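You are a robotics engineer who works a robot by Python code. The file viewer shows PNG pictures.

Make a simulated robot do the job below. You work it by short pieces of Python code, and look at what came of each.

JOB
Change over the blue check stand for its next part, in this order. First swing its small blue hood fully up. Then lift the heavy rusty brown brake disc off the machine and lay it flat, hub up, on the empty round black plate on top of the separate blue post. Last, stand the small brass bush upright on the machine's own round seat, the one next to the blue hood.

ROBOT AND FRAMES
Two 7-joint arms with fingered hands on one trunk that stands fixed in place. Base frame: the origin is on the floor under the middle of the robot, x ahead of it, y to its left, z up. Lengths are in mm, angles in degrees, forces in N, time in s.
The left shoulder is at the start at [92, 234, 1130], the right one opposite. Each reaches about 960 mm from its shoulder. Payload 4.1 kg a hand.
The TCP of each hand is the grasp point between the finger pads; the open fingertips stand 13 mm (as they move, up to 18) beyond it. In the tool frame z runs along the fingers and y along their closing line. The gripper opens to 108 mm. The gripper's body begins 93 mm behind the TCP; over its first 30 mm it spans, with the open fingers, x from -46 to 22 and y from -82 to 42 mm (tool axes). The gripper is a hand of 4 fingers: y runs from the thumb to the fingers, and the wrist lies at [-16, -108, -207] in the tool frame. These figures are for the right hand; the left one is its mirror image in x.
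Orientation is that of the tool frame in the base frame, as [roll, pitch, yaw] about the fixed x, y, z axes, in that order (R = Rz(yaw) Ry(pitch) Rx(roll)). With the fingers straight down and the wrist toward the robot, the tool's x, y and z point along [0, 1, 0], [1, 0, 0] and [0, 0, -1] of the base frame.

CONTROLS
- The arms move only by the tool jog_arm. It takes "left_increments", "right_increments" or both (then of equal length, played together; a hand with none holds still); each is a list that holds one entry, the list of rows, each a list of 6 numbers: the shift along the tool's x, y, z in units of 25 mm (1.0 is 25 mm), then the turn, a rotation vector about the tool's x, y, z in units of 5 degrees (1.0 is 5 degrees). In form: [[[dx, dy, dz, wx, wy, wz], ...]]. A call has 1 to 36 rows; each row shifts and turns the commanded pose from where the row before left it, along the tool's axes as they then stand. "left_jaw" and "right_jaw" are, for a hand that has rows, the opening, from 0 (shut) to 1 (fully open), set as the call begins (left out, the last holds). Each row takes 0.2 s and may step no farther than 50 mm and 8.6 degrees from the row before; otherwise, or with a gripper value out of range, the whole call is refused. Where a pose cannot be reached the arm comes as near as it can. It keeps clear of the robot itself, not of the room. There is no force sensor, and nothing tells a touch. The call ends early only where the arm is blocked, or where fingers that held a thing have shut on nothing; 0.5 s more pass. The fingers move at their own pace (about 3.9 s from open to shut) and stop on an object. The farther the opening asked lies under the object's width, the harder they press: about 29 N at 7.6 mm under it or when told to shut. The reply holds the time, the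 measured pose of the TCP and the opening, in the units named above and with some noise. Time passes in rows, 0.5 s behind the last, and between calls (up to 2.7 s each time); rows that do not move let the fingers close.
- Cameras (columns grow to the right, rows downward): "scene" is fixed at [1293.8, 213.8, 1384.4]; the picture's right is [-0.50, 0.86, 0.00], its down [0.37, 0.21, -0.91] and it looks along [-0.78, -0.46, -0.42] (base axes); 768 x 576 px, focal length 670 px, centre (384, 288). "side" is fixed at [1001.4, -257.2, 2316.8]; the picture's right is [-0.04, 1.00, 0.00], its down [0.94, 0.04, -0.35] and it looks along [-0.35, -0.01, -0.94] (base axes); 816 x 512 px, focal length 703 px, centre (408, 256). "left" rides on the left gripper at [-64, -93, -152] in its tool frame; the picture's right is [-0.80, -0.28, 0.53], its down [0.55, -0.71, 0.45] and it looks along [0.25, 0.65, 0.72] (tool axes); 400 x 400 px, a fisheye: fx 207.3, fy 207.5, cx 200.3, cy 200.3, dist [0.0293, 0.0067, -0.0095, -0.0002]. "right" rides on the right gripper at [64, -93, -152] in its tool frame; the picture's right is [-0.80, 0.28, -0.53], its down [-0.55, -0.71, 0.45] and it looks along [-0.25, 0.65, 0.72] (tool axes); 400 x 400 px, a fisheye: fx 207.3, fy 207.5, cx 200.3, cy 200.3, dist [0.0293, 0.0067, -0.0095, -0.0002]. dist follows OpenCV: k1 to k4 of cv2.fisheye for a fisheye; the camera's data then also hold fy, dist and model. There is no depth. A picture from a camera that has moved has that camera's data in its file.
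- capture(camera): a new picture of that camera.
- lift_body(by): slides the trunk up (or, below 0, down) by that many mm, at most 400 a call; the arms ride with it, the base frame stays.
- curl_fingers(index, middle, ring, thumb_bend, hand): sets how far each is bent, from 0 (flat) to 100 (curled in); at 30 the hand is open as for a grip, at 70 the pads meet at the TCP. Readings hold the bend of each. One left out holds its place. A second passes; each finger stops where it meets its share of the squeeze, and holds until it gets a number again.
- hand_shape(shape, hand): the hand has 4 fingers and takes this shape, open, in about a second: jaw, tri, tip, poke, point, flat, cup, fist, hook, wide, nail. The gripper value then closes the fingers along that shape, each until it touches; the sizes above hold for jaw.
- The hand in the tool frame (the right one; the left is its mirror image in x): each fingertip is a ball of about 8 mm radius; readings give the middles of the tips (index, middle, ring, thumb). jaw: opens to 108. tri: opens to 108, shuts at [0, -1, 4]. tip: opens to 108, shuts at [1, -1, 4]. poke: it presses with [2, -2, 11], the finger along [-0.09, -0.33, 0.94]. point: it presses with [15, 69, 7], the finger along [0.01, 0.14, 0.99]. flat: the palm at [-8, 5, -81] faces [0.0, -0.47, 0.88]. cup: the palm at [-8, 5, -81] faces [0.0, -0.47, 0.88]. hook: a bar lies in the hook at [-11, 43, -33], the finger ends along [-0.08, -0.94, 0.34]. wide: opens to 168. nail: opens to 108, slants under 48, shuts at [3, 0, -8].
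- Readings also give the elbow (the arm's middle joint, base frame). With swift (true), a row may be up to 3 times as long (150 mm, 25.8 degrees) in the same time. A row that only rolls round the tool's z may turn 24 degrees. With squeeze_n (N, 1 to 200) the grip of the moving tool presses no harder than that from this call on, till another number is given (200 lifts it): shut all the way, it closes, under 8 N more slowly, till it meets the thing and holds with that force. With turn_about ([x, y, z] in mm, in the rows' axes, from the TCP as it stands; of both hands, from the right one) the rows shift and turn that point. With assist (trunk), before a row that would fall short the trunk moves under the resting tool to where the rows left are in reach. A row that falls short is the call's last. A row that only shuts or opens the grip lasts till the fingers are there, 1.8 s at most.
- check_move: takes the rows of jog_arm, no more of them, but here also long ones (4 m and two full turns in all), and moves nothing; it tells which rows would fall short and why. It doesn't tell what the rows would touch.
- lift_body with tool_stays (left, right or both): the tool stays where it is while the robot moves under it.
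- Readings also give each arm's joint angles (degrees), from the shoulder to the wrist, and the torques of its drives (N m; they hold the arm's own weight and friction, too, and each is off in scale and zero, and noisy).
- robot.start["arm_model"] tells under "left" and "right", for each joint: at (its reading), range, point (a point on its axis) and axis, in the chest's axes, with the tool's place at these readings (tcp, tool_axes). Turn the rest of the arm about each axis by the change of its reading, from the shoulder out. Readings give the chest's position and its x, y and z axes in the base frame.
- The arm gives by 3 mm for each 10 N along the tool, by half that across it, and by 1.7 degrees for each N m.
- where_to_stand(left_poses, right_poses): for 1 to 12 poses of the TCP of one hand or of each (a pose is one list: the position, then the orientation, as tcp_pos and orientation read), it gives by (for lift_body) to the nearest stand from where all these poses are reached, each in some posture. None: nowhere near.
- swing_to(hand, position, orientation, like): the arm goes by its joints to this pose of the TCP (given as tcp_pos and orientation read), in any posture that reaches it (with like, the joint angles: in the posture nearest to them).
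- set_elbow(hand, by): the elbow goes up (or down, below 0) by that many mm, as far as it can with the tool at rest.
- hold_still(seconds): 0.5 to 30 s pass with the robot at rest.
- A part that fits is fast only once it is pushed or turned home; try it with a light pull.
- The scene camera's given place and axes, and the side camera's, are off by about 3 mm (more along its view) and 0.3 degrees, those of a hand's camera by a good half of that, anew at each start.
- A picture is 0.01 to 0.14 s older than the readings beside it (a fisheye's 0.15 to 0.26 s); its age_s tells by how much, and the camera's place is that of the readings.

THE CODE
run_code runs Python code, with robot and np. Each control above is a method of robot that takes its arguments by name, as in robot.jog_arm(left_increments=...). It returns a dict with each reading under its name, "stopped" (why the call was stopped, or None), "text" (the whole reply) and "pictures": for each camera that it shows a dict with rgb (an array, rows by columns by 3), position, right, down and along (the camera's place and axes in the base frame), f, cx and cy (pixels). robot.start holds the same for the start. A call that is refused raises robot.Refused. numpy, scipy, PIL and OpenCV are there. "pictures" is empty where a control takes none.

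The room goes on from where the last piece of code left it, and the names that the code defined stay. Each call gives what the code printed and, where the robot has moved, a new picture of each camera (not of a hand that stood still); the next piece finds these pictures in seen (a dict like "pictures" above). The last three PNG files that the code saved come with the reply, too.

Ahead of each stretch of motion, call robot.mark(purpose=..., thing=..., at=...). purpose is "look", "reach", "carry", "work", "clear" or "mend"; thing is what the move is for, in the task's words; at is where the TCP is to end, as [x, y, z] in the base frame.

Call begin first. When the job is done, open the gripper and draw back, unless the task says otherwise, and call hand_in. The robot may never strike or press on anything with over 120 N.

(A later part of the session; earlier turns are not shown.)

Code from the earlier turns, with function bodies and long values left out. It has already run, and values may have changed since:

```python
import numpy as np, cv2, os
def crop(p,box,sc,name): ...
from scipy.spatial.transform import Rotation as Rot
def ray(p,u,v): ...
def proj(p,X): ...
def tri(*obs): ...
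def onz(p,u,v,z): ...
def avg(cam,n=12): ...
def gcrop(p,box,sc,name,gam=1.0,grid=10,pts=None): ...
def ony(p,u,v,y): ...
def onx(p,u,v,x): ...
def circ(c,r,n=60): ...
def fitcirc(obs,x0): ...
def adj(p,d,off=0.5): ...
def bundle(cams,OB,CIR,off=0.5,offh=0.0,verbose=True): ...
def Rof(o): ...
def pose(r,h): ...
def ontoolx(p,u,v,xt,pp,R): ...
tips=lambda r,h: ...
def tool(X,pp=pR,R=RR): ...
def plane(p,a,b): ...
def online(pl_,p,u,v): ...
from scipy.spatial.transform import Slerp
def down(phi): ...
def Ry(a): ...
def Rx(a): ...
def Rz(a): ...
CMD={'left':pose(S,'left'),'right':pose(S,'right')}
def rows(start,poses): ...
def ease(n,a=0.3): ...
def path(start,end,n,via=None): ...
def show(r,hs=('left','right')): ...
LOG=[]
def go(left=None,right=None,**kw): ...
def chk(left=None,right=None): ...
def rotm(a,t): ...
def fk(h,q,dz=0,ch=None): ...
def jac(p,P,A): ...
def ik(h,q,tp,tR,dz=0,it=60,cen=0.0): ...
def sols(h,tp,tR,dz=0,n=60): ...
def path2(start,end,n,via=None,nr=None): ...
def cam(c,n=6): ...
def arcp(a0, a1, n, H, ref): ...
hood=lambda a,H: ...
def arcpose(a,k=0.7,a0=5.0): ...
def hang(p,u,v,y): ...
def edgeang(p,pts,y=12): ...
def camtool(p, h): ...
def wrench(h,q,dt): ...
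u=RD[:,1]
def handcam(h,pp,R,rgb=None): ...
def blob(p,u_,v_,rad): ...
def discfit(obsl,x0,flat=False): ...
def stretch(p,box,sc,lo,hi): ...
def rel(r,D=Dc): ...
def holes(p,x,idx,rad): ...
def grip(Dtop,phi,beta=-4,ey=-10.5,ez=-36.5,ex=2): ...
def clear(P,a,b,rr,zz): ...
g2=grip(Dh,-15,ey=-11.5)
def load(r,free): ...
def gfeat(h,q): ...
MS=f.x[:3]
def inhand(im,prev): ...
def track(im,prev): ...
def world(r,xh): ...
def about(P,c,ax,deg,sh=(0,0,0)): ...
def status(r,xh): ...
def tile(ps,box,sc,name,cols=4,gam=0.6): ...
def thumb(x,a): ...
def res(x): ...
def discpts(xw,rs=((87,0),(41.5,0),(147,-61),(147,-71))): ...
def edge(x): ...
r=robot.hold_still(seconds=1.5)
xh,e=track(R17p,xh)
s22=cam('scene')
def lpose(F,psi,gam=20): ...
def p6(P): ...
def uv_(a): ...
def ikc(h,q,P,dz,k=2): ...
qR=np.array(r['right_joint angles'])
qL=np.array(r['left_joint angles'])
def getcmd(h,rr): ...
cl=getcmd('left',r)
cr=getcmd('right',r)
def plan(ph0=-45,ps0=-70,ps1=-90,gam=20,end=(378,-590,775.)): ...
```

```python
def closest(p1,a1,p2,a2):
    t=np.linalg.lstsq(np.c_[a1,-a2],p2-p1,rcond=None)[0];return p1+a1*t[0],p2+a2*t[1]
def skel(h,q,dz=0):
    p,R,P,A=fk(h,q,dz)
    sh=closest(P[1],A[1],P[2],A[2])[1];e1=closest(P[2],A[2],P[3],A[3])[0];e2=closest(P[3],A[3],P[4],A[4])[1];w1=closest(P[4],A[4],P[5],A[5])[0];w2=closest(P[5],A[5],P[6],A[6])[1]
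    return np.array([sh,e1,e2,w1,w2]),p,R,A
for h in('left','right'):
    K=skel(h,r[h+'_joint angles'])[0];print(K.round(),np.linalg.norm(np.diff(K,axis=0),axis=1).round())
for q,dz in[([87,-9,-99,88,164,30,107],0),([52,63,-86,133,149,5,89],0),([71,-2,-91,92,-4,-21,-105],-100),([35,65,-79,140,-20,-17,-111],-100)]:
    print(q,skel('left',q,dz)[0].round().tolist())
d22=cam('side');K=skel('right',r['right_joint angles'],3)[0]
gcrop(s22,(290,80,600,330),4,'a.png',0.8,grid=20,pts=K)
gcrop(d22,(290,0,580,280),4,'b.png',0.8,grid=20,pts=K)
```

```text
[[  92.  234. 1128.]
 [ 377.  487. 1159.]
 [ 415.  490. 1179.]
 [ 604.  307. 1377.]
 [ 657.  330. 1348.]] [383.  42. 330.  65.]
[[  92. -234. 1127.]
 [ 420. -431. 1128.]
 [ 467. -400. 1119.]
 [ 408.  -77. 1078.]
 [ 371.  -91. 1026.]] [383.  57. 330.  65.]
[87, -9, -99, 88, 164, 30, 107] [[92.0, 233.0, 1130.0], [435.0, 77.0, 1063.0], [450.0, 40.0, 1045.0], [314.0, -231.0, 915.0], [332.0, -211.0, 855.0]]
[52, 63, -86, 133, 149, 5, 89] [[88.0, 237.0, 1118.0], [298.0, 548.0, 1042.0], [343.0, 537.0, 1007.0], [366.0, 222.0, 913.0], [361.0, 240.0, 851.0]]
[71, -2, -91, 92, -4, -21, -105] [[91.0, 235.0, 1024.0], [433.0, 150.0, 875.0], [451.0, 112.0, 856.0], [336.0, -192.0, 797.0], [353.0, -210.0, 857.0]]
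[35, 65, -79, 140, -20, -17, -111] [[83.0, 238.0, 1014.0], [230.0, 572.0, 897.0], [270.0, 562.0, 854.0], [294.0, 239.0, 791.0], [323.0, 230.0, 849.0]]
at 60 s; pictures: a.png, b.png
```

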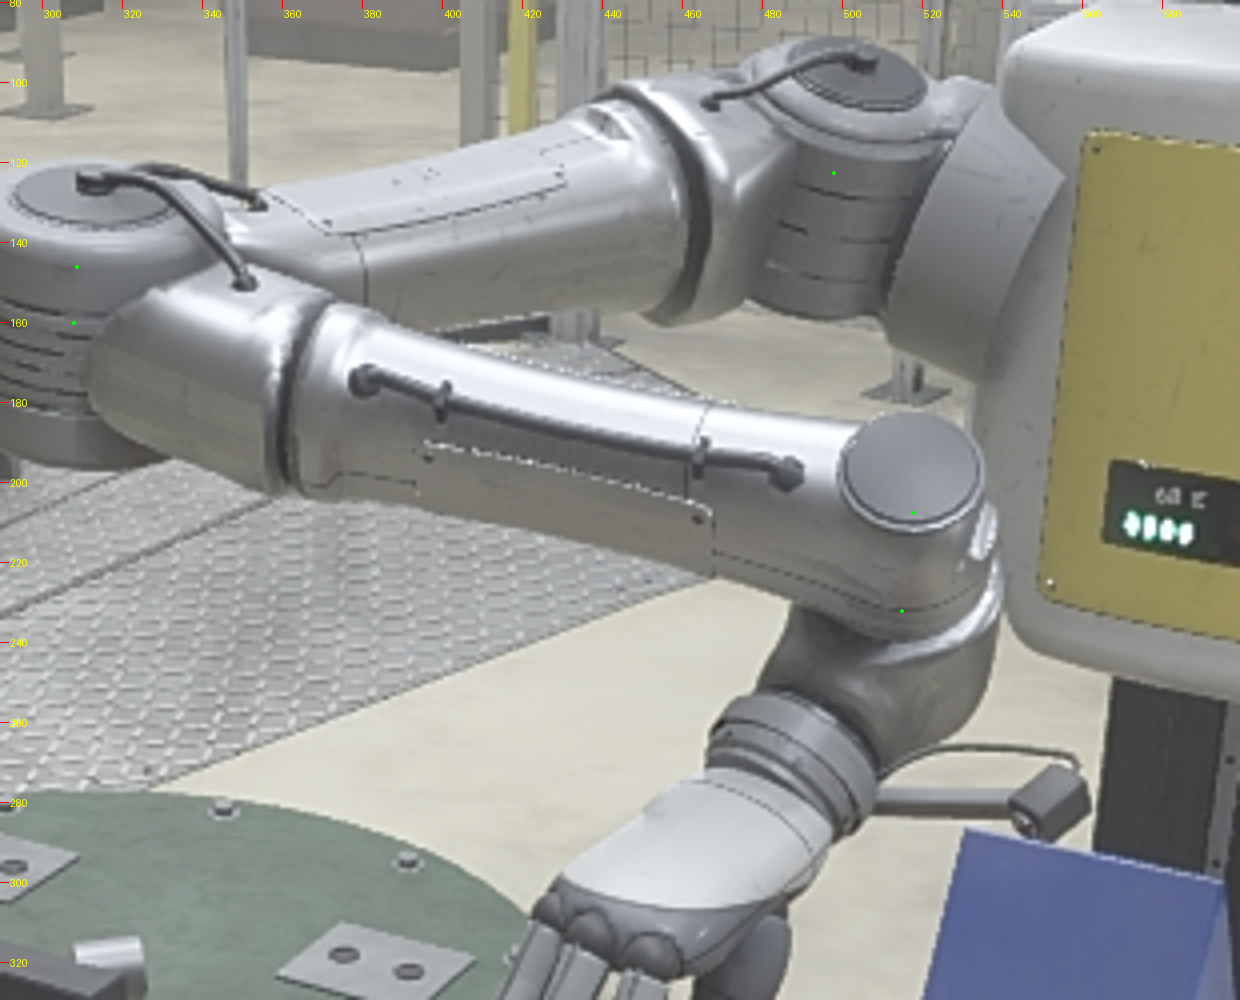

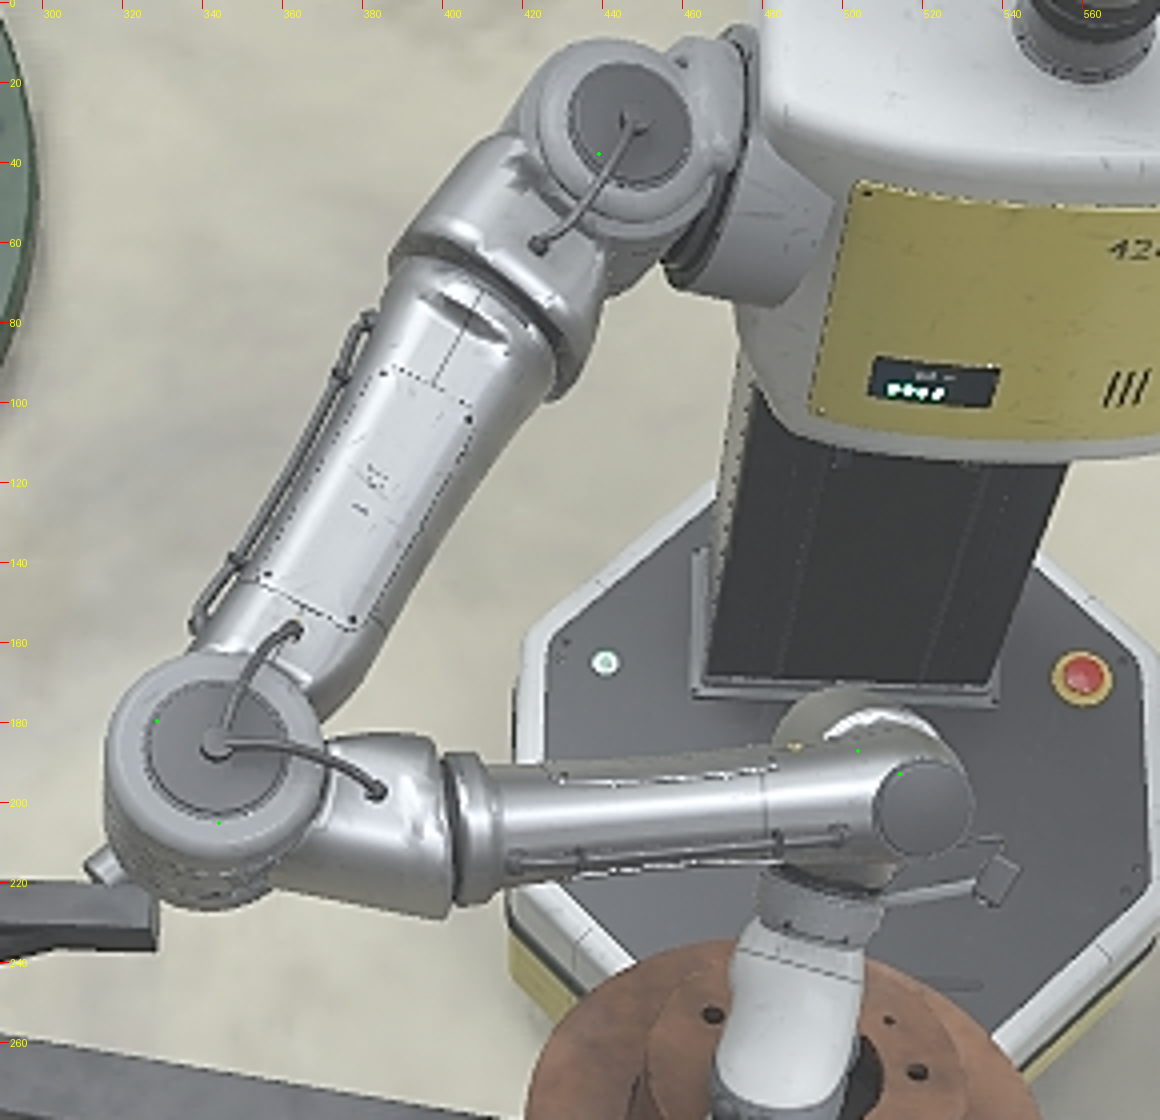

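```python
SEAT=np.array([506,-100,772.])
def Rdisc(phi,th): return Rot.from_rotvec(-np.radians(th)*down(phi)[:,0]).as_matrix()
def rhand(b,phi,th,beta,E=(2.5,-10.5,-28),load=1.0):
    """command for disc bottom centre b, tilt th (grip side up), true hand tilt beta"""
    e=np.array(b,float)+Rdisc(phi,th)@(uv_(phi)*41.5+[0,0,64.5])
    p=e-down(phi)@Rx(beta)@np.array(E,float)
    return p+load*(np.array([0,0,17.])-uv_(phi)*(1.5-0.1*beta)),down(phi)@Rx(beta+3.0*load)
print(rhand([516,-106.5,816.5],-15,20.4,-20.6),CMD['right'][0])
bt=SEAT+uv_(130)*7
ps=[]
for s in ease(13,.3):
    if s<=0.83:
        t=s/0.83;th=20.4*(1-t);b=np.array([516,-106.5,0])*(1-t)+t*bt*[1,1,0]
        b[2]=772-3.5*(1-t)+(119+(b-SEAT)@u)*np.tan(np.radians(th));ps.append(rhand(b,-15,th,-20.6*(1-t)-5.5*t,load=1-.12*t))
    else:
        t=(s-.83)/.17;ps.append(rhand(bt,-15,0,-5.5,E=(2.5,-10.5+t,-28-1.5*t),load=.88*(1-t)))
for P in ps:print(np.round(p6(P),1))
robot.mark(purpose='mend',thing='rusty brown brake disc',at=ps[-1][0].round().tolist())
r=go(right=ps)
R18p=cam('right',4);xh,e=track(R18p,xh);xh,e=track(R18p,xh);status(r,xh);print(edge(xh),e)
s23=cam('scene');d23=cam('side')
xw=world(r,xh)
gcrop(s23,(355,300,545,500),6,'a.png',0.5,pts=discpts(xw))
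```

```text
(array([ 546.77886308, -117.33536196,  885.90509859]), array([[ 0.25881905,  0.92071148,  0.29206689],
       [ 0.96592583, -0.2467039 , -0.07825909],
       [ 0.        ,  0.30236989, -0.95319067]])) [ 547.59871618 -117.42281063  886.59766163]
[ 546.9 -117.2  885.2  162.7    0.    75. ]
[ 547.3 -116.9  881.8  163.4    0.    75. ]
[ 547.9 -116.4  876.1  164.7    0.    75. ]
[ 548.6 -115.7  868.4  166.4    0.    75. ]
[ 549.4 -114.8  860.   168.4    0.    75. ]
[ 550.1 -114.   851.9  170.3    0.    75. ]
[ 550.8 -113.1  843.9  172.3    0.    75. ]
[ 551.3 -112.2  836.1  174.2    0.    75. ]
[ 551.7 -111.2  828.4  176.2    0.    75. ]
[ 552.1 -110.8  820.4  176.5    0.    75. ]
[ 552.5 -110.9  813.5  175.4    0.    75. ]
[ 552.7 -111.   809.4  174.7    0.    75. ]
[ 552.8 -111.   808.   174.5    0.    75. ]
t 62.9 stopped None chest [10.1, 0.3, 1111.2]
right {'tcp_pos': [556.1, -113.6, 808.0], 'orientation': [173.2, 0.2, 75.5], 'gripper_width': 20.6, 'shape': 'fingers', 'bend': [45.0, 45.0, 49.0, 95.0], 'fingertips': [[16.0, 39.3, 6.0], [-9.0, 38.3, 11.0], [-28.9, 33.2, 5.0], [7.4, 14.9, -19.9]], 'joint angles': [77.9, 47.2, -82.0, 121.1, -140.5, 92.6, -72.6], 'joint torques': [43.76, 9.05, 25.21, 3.35, -2.33, 1.03, 0.82], 'elbow': [433.9, -412.4, 1112.0]}
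inhand [ 512.  -105.3  838.2    2.     2.4    0.7] world [507.9 -97.1 843.9   2.5  -0.3  -0.2] tilt 0.4 bottom centre [508.3 -97.3 772.9] gap seat 0.2 gap plate 47.2
   dt [21.2   3.37 17.06  2.46 -1.94  0.61  0.64] ratio [51.5 37.6 51.1 77.2 53.1 53.5 46.7]
(array([  0.9,  -5.8, -30.5]), array([-0.1,  6.5])) 0.65
at 63 s; pictures: scene, right, side, a.png
```

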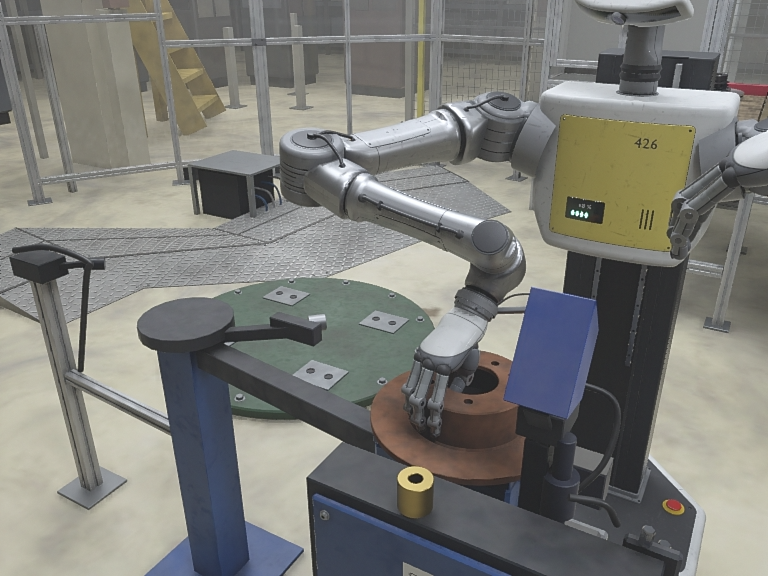

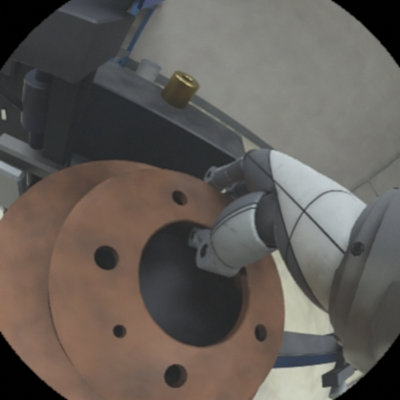

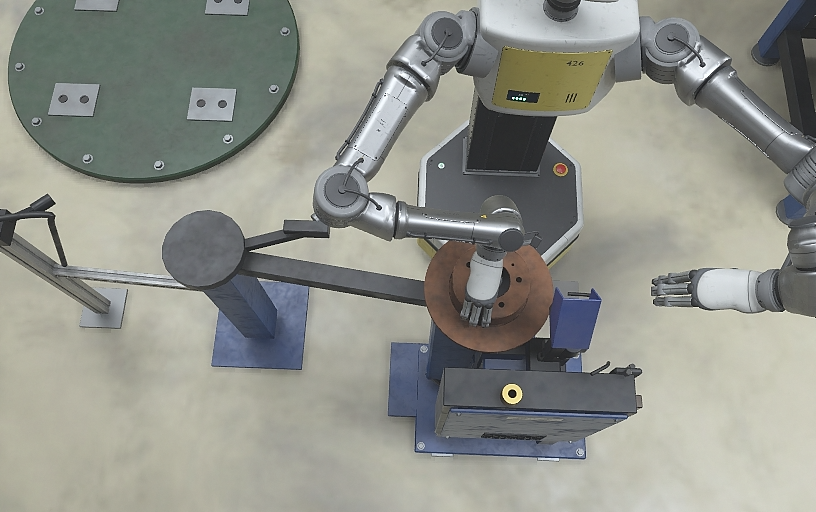

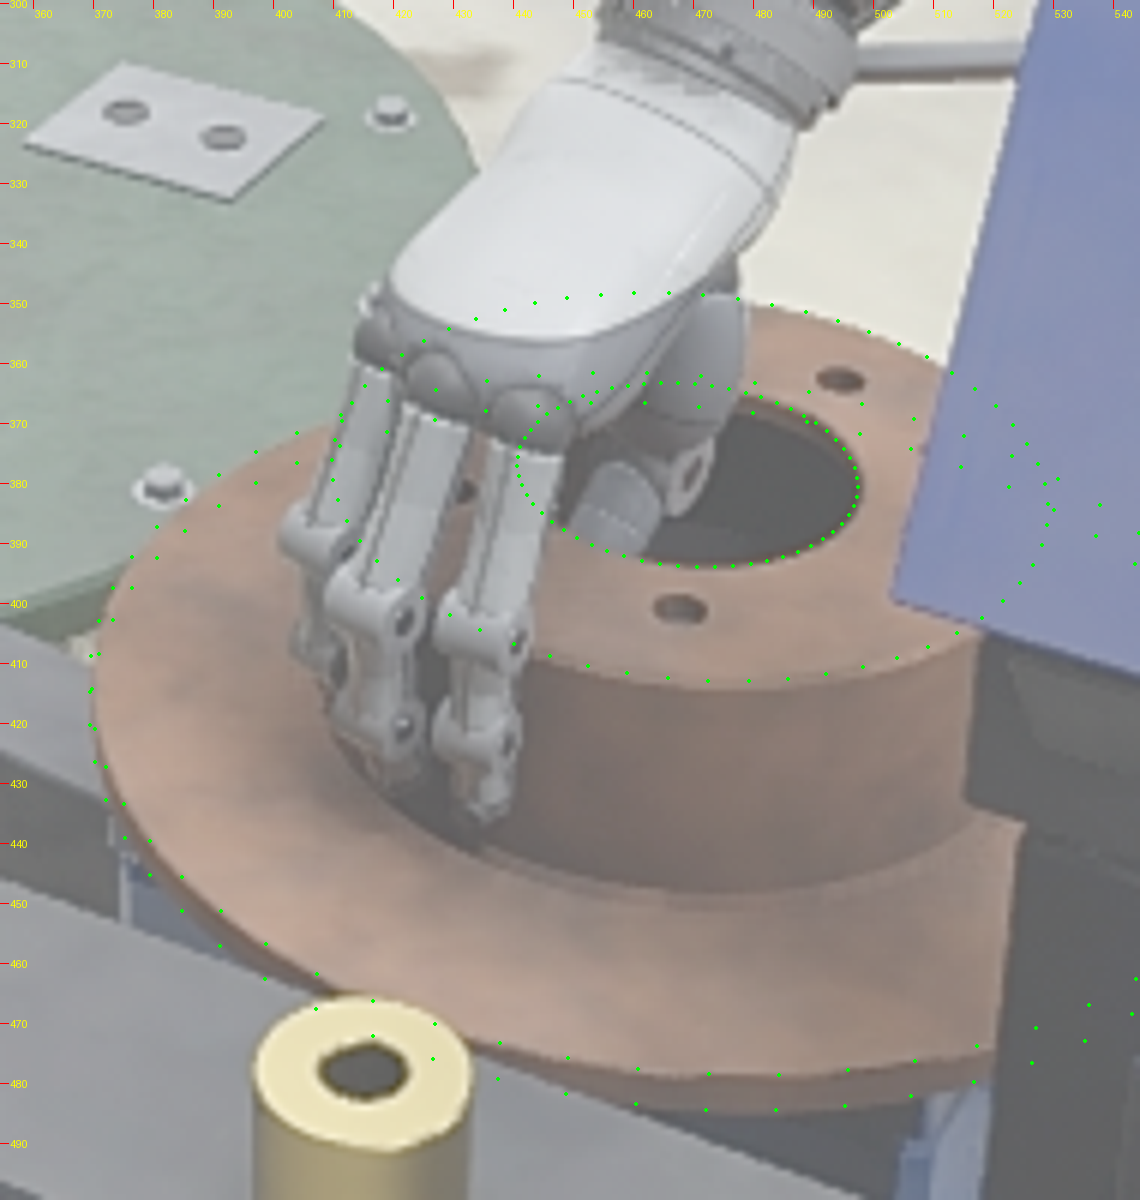

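```python
cr=getcmd('right',r);print(CMD['right'][0],camtool(R18p,'right')[0])
r=robot.hold_still(seconds=0.5);show(r,['right']);print(r['chest axes'],r['trunk travel left (down, up)'])
status(r,xh)
x1=np.array([507.5,-97,843,2.5,0,0.])
print(discfit(holes(s23,x1,[0,3],6)+holes(d23,x1,[0,4],4.5),x1,True))
for rr in LOG[-9:]:print(rr['time_s'],rr['right_tcp_pos'],fk('right',rr['right_joint angles'])[0].round(1),rr['chest position'],rr['chest axes'][0],rr['trunk travel left (down, up)'])
```

```text
right [ 553.  -111.3  807.9] [174.5  -0.   75. ] 1.1
[ 552.8045171  -110.97275286  808.0463468 ] [ 555.66299839 -112.99024216  807.17043041]
t 63.4 stopped None chest [10.1, 0.2, 1111.2]
right {'tcp_pos': [556.0, -113.6, 808.0], 'orientation': [173.2, 0.2, 75.5], 'gripper_width': 20.3, 'shape': 'fingers', 'bend': [45.0, 45.0, 49.0, 95.0], 'fingertips': [[16.0, 39.3, 6.0], [-9.0, 38.3, 11.0], [-28.9, 33.2, 5.0], [7.4, 14.9, -19.9]], 'joint angles': [77.9, 47.2, -82.0, 121.1, -140.4, 92.5, -72.6], 'joint torques': [43.46, 9.58, 25.22, 3.2, -2.44, 0.97, 0.8], 'elbow': [433.9, -412.4, 1112.0]}
[[1.0, 0.0, -0.0091], [0.0, 1.0, 0.0005], [0.0091, -0.0005, 1.0]] [-621.0, 319.0]
inhand [ 512.  -105.3  838.2    2.     2.4    0.7] world [507.8 -97.1 843.9   2.5  -0.3  -0.2] tilt 0.4 bottom centre [508.2 -97.3 772.9] gap seat 0.2 gap plate 47.2
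   dt [20.9   3.9  17.07  2.31 -2.05  0.56  0.62] ratio [50.9 43.6 51.2 72.2 56.9 49.8 45.1]
(array([506.1, -95.8, 843.2,   2.3,   0. ,   0. ]), np.float64(0.14))
43.5 [559.5, -121.7, 797.1] [ 555.7 -121.6  799.4] [5.1, -0.0, 1111.7] [1.0, 0.0, -0.0049] [-618.0, 322.0]
45.1 [558.7, -122.3, 802.4] [ 552.9 -122.1  805.3] [9.5, 1.0, 1111.4] [1.0, -0.0002, -0.0087] [-618.0, 322.0]
46.3 [559.8, -123.3, 812.7] [ 553.7 -123.1  817. ] [10.0, 0.9, 1111.5] [1.0, 0.0, -0.0092] [-618.0, 322.0]
47.5 [560.0, -121.8, 821.4] [ 553.1 -121.9  826. ] [10.0, 0.9, 1111.4] [1.0, 0.0, -0.0092] [-618.0, 322.0]
50.1 [562.8, -122.3, 833.8] [ 555.  -121.8  838.2] [11.1, -0.1, 1112.0] [1.0, 0.0, -0.0095] [-618.0, 322.0]
51.9 [550.8, -120.4, 863.1] [ 544.4 -119.3  866.6] [11.0, -0.1, 1112.0] [1.0, 0.0, -0.0094] [-618.0, 322.0]
55.2 [553.1, -119.1, 873.3] [ 545.4 -119.2  878.5] [11.1, -0.2, 1111.9] [1.0, 0.0, -0.0095] [-618.0, 322.0]
58.4 [550.5, -118.9, 869.2] [ 543.4 -118.2  871. ] [9.7, -1.1, 1114.5] [1.0, 0.0, -0.0097] [-621.0, 319.0]
62.9 [556.1, -113.6, 808.0] [ 549.2 -113.1  811.8] [10.1, 0.3, 1111.2] [1.0, 0.0, -0.0091] [-621.0, 319.0]
at 63 s; pictures: scene, side
```

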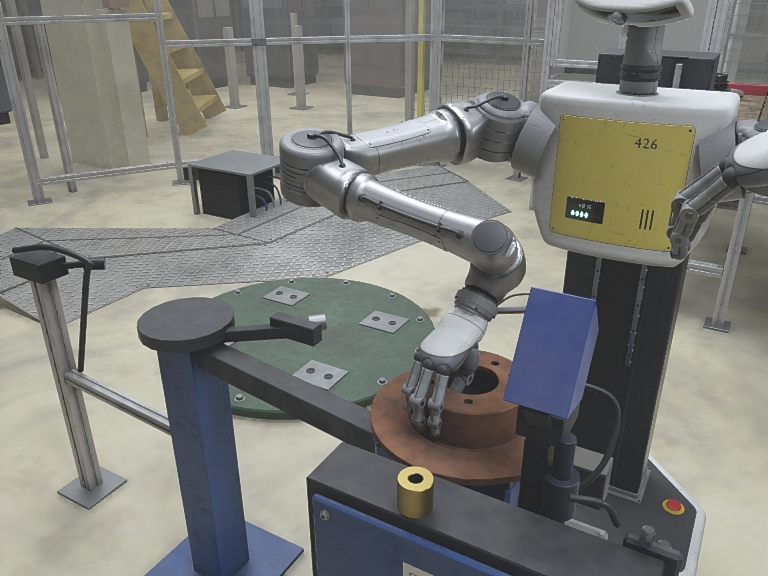

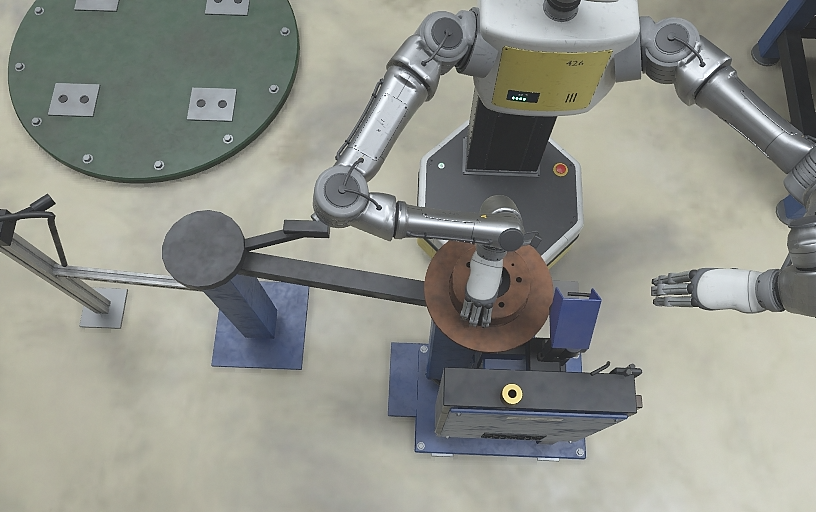

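```python
c0=np.array([506.1,-95.8,800]);c1=SEAT+uv_(130)*8;c1[2]=800
def yawp(P,c,deg,sh):return about(P,c,[0,0,1.],deg,sh)
ps=[yawp(CMD['right'],c0-[3,-1.5,0],-35*s,(c1-c0)*s) for s in ease(10,.3)]
# check the whole plan from here
b0=np.r_[c1[:2],772.];F0=SEAT-[0,0,8]+uv_(130)*139
for ps0,ps1 in[(-80,-87),(-85,-90)]:
    Rs=[ps[2],ps[4],ps[6],ps[-1],ps[-1],ps[-1]]
    Ls=[CMD['left']]+path(CMD['left'],lpose(F0-uv_(ps0)*40,ps0),4,via=[[430,200,1000]])+[lpose(F0,ps0)]
    for s in np.linspace(0,1,7):
        b=(b0+[0,0,32])*(1-s)+s*np.array([378,-600,765.]);ph=-50-32*s
        Rs.append(yawp(ps[-1],b0,ph+50,b-b0));Ls.append(lpose(b-uv_(ph)*131-[0,0,8],ps0+(ps1-ps0)*s))
    Rs.append(yawp(ps[-1],b0,-30,np.array([416,-787,727])-b0));Ls.append(Ls[-3])
    t=robot.check_move(left_increments=[rows(CMD['left'],Ls)],right_increments=[rows(CMD['right'],Rs)])['text'].split('\nleft fing')[0][:500];print(t)
assert 'every row' in t
robot.mark(purpose='mend',thing='rusty brown brake disc',at=ps[-1][0].round().tolist())
r=go(right=ps);print(np.round(p6(CMD['right']),1))
R19p=cam('right',4);xh,e=track(R19p,xh);xh,e=track(R19p,xh);status(r,xh);print(edge(xh),e)
s24=cam('scene');d24=cam('side')
xw=world(r,xh)
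gcrop(s24,(355,300,545,500),6,'a.png',0.5,pts=discpts(xw))
gcrop(d24,(410,220,570,360),7,'b.png',0.6,pts=discpts(xw))
```

```text
every row is in reach
every row is in reach
t 65.8 stopped None chest [9.1, 0.4, 1113.6]
right {'tcp_pos': [531.1, -134.7, 809.5], 'orientation': [172.9, -0.2, 41.2], 'gripper_width': 20.0, 'shape': 'fingers', 'bend': [46.0, 44.0, 48.0, 94.0], 'fingertips': [[17.1, 38.4, 6.6], [-9.3, 39.0, 11.6], [-29.0, 34.7, 4.7], [7.2, 14.2, -18.0]], 'joint angles': [88.1, 38.3, -94.4, 113.0, -121.6, 104.2, -37.0], 'joint torques': [42.41, 9.55, 19.65, 0.05, -0.35, 4.06, 0.93], 'elbow': [462.2, -340.9, 1154.0]}
[ 529.  -134.5  808.   174.5    0.    40. ]
inhand [ 510.8 -110.9  837.     9.     3.3    0.1] world [496.2 -97.9 843.9 -24.8   0.5  -0.3] tilt 0.6 bottom centre [495.6 -98.3 772.9] gap seat -0.4 gap plate 49.2
   dt [19.06  4.19 12.33 -0.42 -0.37  3.09  0.75] ratio [ 47.7  37.2  46.4 -92.3  62.9  52.   73.7]
(array([  0.9,  -5.8, -28.7]), array([0.8, 7.2])) 0.52
at 66 s; pictures: scene, right, side, a.png, b.png
```

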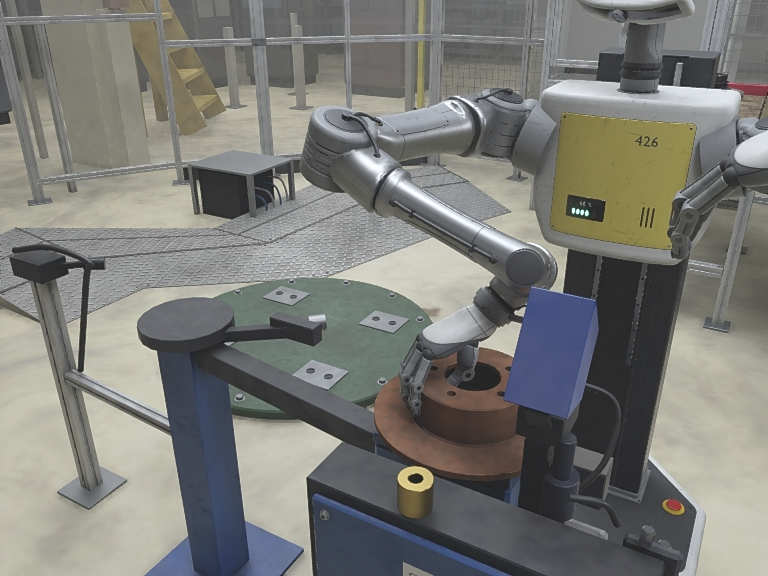

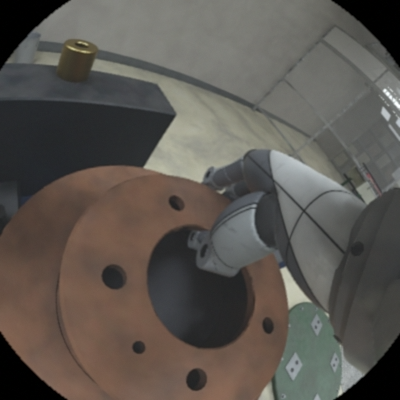

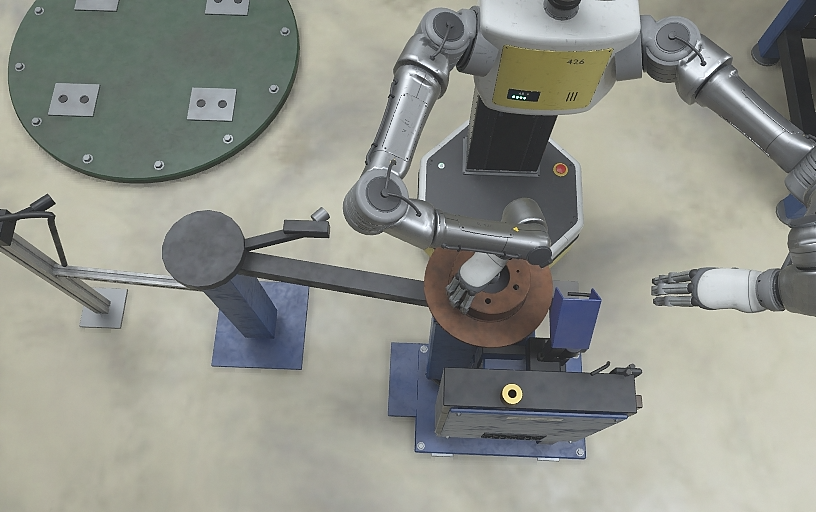

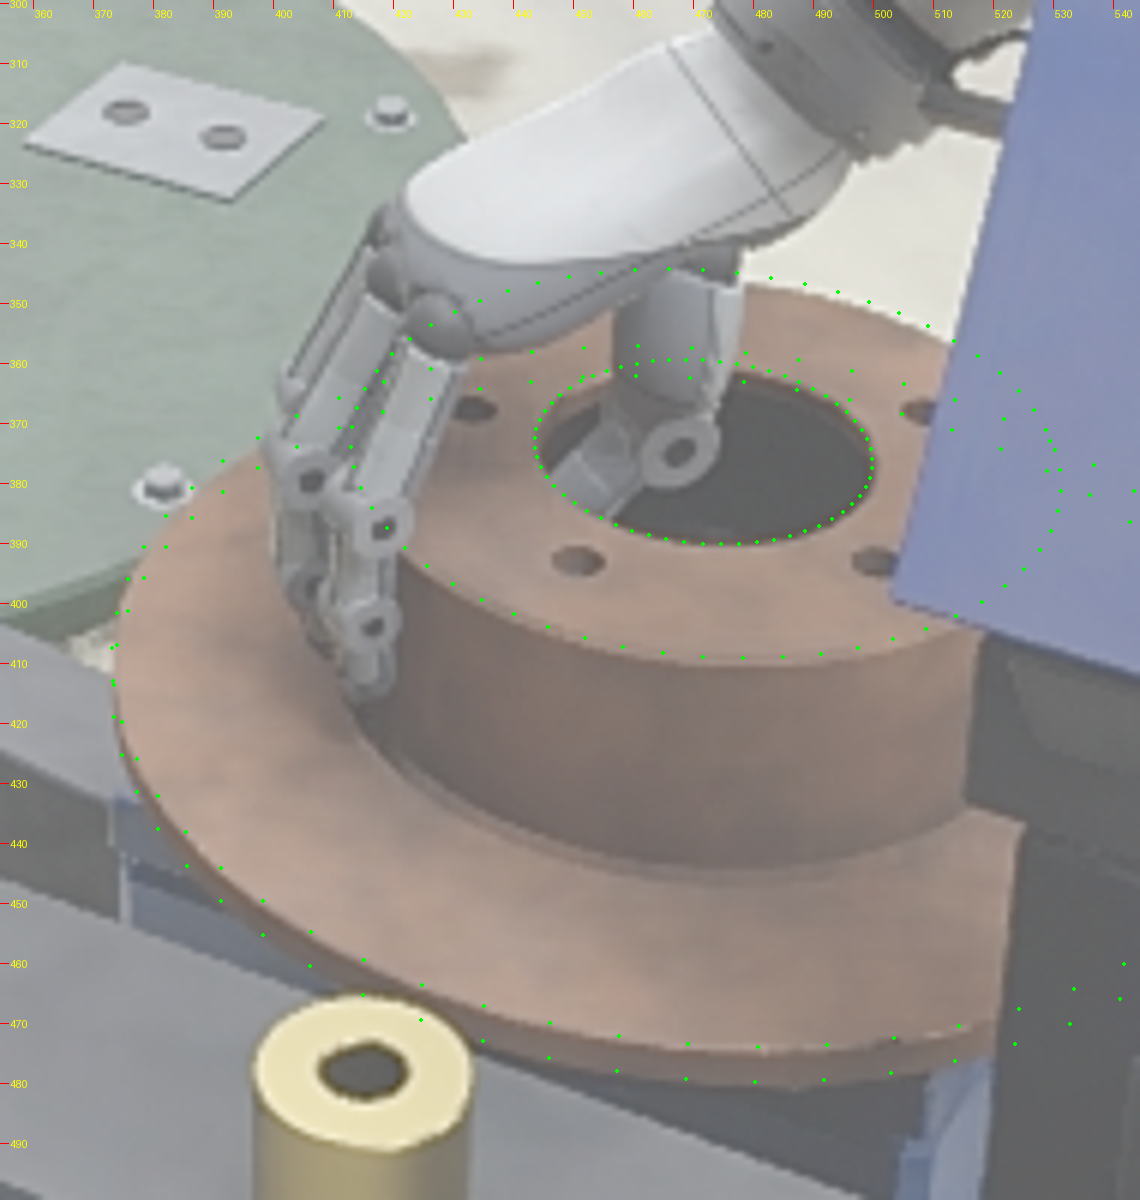

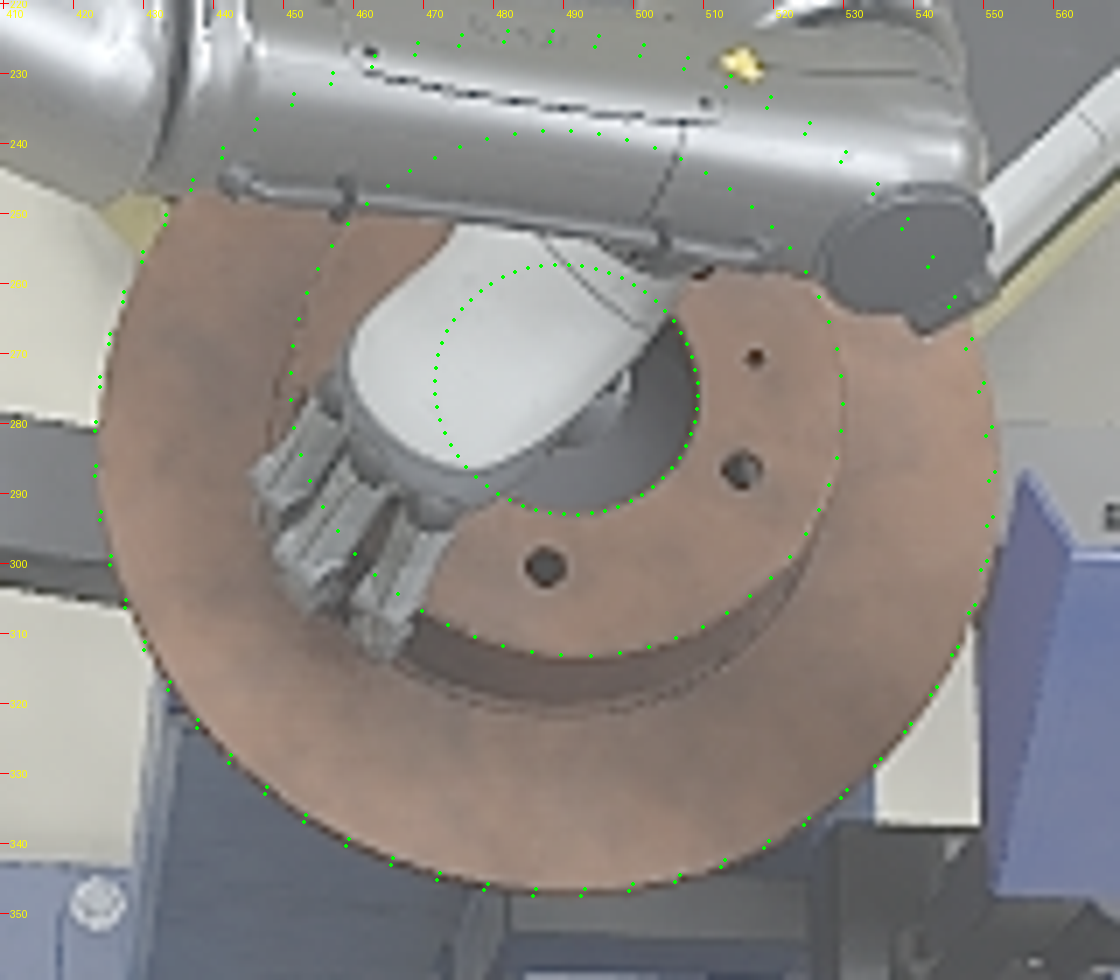

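```python
qL=np.array(r['left_joint angles'])
F0=SEAT+uv_(138)*139+[0,0,-8];PS0=-79
pre=lpose(F0-uv_(PS0)*45+[0,0,-5],PS0)
print(np.degrees(Rot.from_matrix(CMD['left'][1].T@pre[1]).as_rotvec()).round(),pre[0])
def path3(start,end,n,via=None,a=.15):
    ps=path(start,end,n,via);sl=Slerp([0,1],Rot.from_matrix([start[1],end[1]]))
    return [(p,sl(t).as_matrix()) for (p,_),t in zip(ps,np.r_[np.clip(ease(n-2,a),0,1),1,1])]
app=path3(CMD['left'],pre,26,via=[[500,220,1080],[400,170,860]])
print(np.linalg.norm(np.array(rows(CMD['left'],app))[:,3:],axis=1).max()*5)
q=qL.copy()
for i,P in enumerate(app):
    q,e=ik('left',q,*P,3,cen=1.)
    if i%2:print(P[0].round(),q.round(),round(e),'tips',(P[0]+P[1]@[10,70,4]).round(),'thumb',(P[0]+P[1]@[7,-61,2]).round(),'cam',(P[0]+P[1]@[-64,-93,-152]).round(),'w',skel('left',q)[0][4].round())
fin=[lpose(F0,PS0)]+[lpose((F0+[0,0,32])*(1-s)+s*np.array([360,-465,755]),PS0-9*s) for s in np.linspace(0,1,6)]
print(robot.check_move(left_increments=[rows(CMD['left'],app+fin[:2])])['text'][:300])
b0=np.array([496,-97,772.])
Rs=[CMD['right']]*27+[yawp(CMD['right'],b0,-38*s,(b0+[0,0,32])*(1-s)+s*np.array([378,-595,765.])-b0) for s in np.linspace(0,1,6)]
print(robot.check_move(left_increments=[rows(CMD['left'],app+fin)],right_increments=[rows(CMD['right'],Rs)])['text'][:300])
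```

```text
[ -25. -144.  -99.] [399.16937684  63.59582751 815.89286192]
8.632283477070047
[ 602.  221. 1146.] [  81.   57.  -36.   81.  126. -104.  -24.] 0 tips [ 614.  151. 1139.] thumb [ 605.  282. 1142.] cam [ 578.  313. 1309.] w [ 669.  332. 1337.]
[ 588.  220. 1136.] [  80.   58.  -37.   80.  131. -103.  -13.] 0 tips [ 609.  153. 1126.] thumb [ 582.  281. 1132.] cam [ 585.  311. 1302.] w [ 677.  344. 1311.]
[ 566.  218. 1116.] [ 75.  61. -39.  83. 137. -99.  -0.] 0 tips [ 595.  155. 1101.] thumb [ 549.  277. 1115.] cam [ 588.  311. 1279.] w [ 673.  360. 1266.]
[ 537.  213. 1083.] [ 68.  66. -41.  90. 142. -91.  12.] 0 tips [ 571.  155. 1060.] thumb [ 509.  268. 1087.] cam [ 581.  312. 1238.] w [ 651.  374. 1205.]
[ 505.  203. 1041.] [ 60.  70. -43.  98. 147. -81.  22.] 0 tips [ 542.  152. 1010.] thumb [ 471.  253. 1052.] cam [ 568.  313. 1182.] w [ 617.  385. 1134.]
[476. 190. 996.] [ 53.  74. -46. 106. 150. -71.  30.] 0 tips [513. 145. 956.] thumb [ 438.  233. 1016.] cam [ 551.  312. 1119.] w [ 575.  391. 1062.]
[451. 173. 950.] [ 45.  76. -49. 112. 152. -59.  38.] 0 tips [484. 133. 902.] thumb [412. 209. 980.] cam [ 531.  310. 1054.] w [527. 389. 993.]
[430. 152. 907.] [ 40.  76. -53. 118. 153. -48.  46.] 0 tips [457. 117. 851.] thumb [393. 182. 946.] cam [508. 303. 990.] w [477. 379. 934.]
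[414. 127. 869.] [ 36.  76. -58. 123. 153. -35.  56.] 0 tips [432.  96. 808.] thumb [383. 152. 916.] cam [483. 291. 933.] w [426. 360. 887.]
[404. 101. 840.] [ 35.  74. -65. 128. 153. -21.  67.] 0 tips [412.  72. 776.] thumb [382. 122. 894.] cam [457. 277. 888.] w [381. 333. 858.]
[400.  81. 825.] [ 38.  73. -73. 132. 154.  -8.  76.] 0 tips [399.  52. 760.] thumb [387.  99. 882.] cam [436. 263. 863.] w [349. 308. 849.]
[399.  68. 818.] [ 41.  71. -77. 134. 154.  -3.  80.] 0 tips [395.  39. 753.] thumb [389.  85. 876.] cam [429. 252. 853.] w [339. 292. 846.]
[399.  64. 816.] [ 41.  70. -78. 134. 153.  -2.  80.] 0 tips [395.  34. 751.] thumb [389.  81. 874.] cam [429. 247. 851.] w [339. 288. 844.]
every row is in reach
left fingertips at the last pose, as now bent (base frame): [[421.0, -3.0, 796.0], [403.0, -7.0, 796.0], [386.0, -7.0, 795.0], [398.0, 37.0, 911.0]]
every row is in reach
left fingertips at the last pose, as now bent (base frame): [[378.0, -464.0, 755.0], [360.0, -465.0, 755.0], [343.0, -462.0, 754.0], [362.0, -421.0, 870.0]]
right fingertips at the last pose, as now bent (base frame): [[399.0, -683.0, 799.0], [373.0, -685.0, 794.0], [353.0, -68
at 66 s; pictures: scene, side
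```

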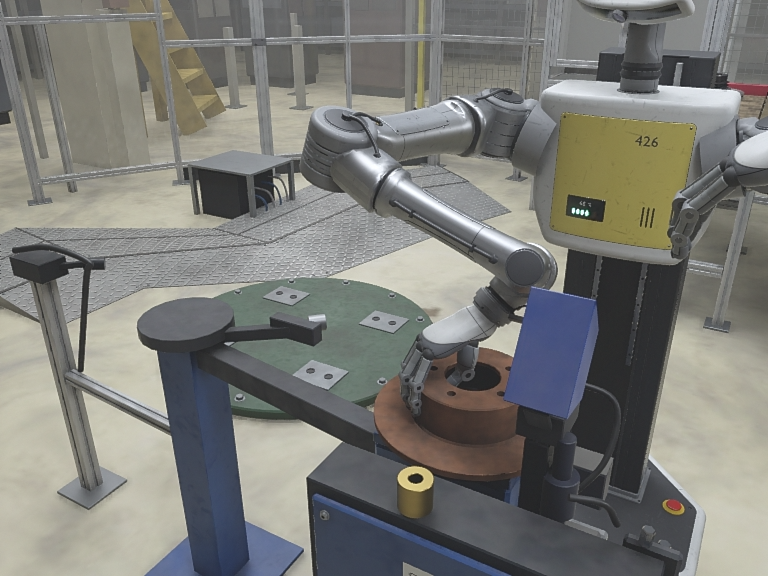

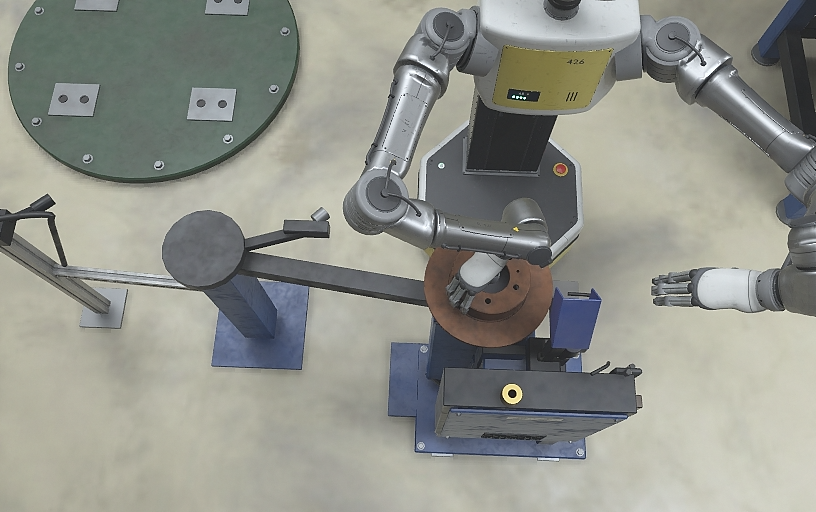

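```python
app=path3(CMD['left'],pre,27,via=[[490,225,1080],[385,170,860]])
t=robot.check_move(left_increments=[rows(CMD['left'],app+fin)],right_increments=[rows(CMD['right'],[CMD['right']]+Rs)])['text'];assert 'every row' in t
robot.mark(purpose='reach',thing='rusty brown brake disc',at=lpose(F0,PS0)[0].round().tolist())
r=go(left=app);print(np.round(p6(CMD['left']),1),tips(r,'left').round(1));show(r,['right'])
L10=cam('left');s25=cam('scene');d25=cam('side')
gcrop(L10,(100,90,320,330),4.5,'a.png',0.55,pts=np.r_[discpts(xw),circ(SEAT,119),[F0]])
```

```text
t 72.2 stopped None chest [7.4, 0.3, 1113.9]
left {'tcp_pos': [398.5, 61.1, 816.0], 'orientation': [-69.9, -0.1, -169.1], 'gripper_width': 103.0, 'shape': 'jaw', 'bend': [30.0, 30.0, 30.0, 32.0], 'fingertips': [[-8.5, 61.5, 3.3], [9.8, 61.8, 4.0], [27.1, 62.7, -0.6], [7.2, -61.0, 1.9]], 'joint angles': [40.8, 70.5, -78.6, 136.0, 143.2, 0.2, 89.2], 'joint torques': [10.01, 9.54, 4.73, 4.52, 0.02, 0.01, -0.21], 'elbow': [253.3, 569.2, 1026.9]}
[ 399.2   63.6  815.9  -70.     0.  -169. ] [[411.3  38.9 759.4]
 [393.5  34.7 759.4]
 [375.8  35.4 757. ]
 [387.9  78.6 874. ]]
t 72.2 stopped None chest [7.4, 0.3, 1113.9]
right {'tcp_pos': [530.7, -134.8, 809.5], 'orientation': [172.9, -0.1, 41.1], 'gripper_width': 19.8, 'shape': 'fingers', 'bend': [46.0, 44.0, 48.0, 95.0], 'fingertips': [[17.1, 38.4, 6.6], [-9.3, 39.0, 11.6], [-29.0, 34.7, 4.7], [7.1, 14.1, -17.3]], 'joint angles': [88.1, 38.3, -94.3, 112.6, -121.4, 104.3, -37.2], 'joint torques': [42.68, 9.83, 19.18, 0.37, -0.52, 4.08, 0.95], 'elbow': [457.0, -340.3, 1152.4]}
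at 72 s; pictures: scene, left, side, a.png
```

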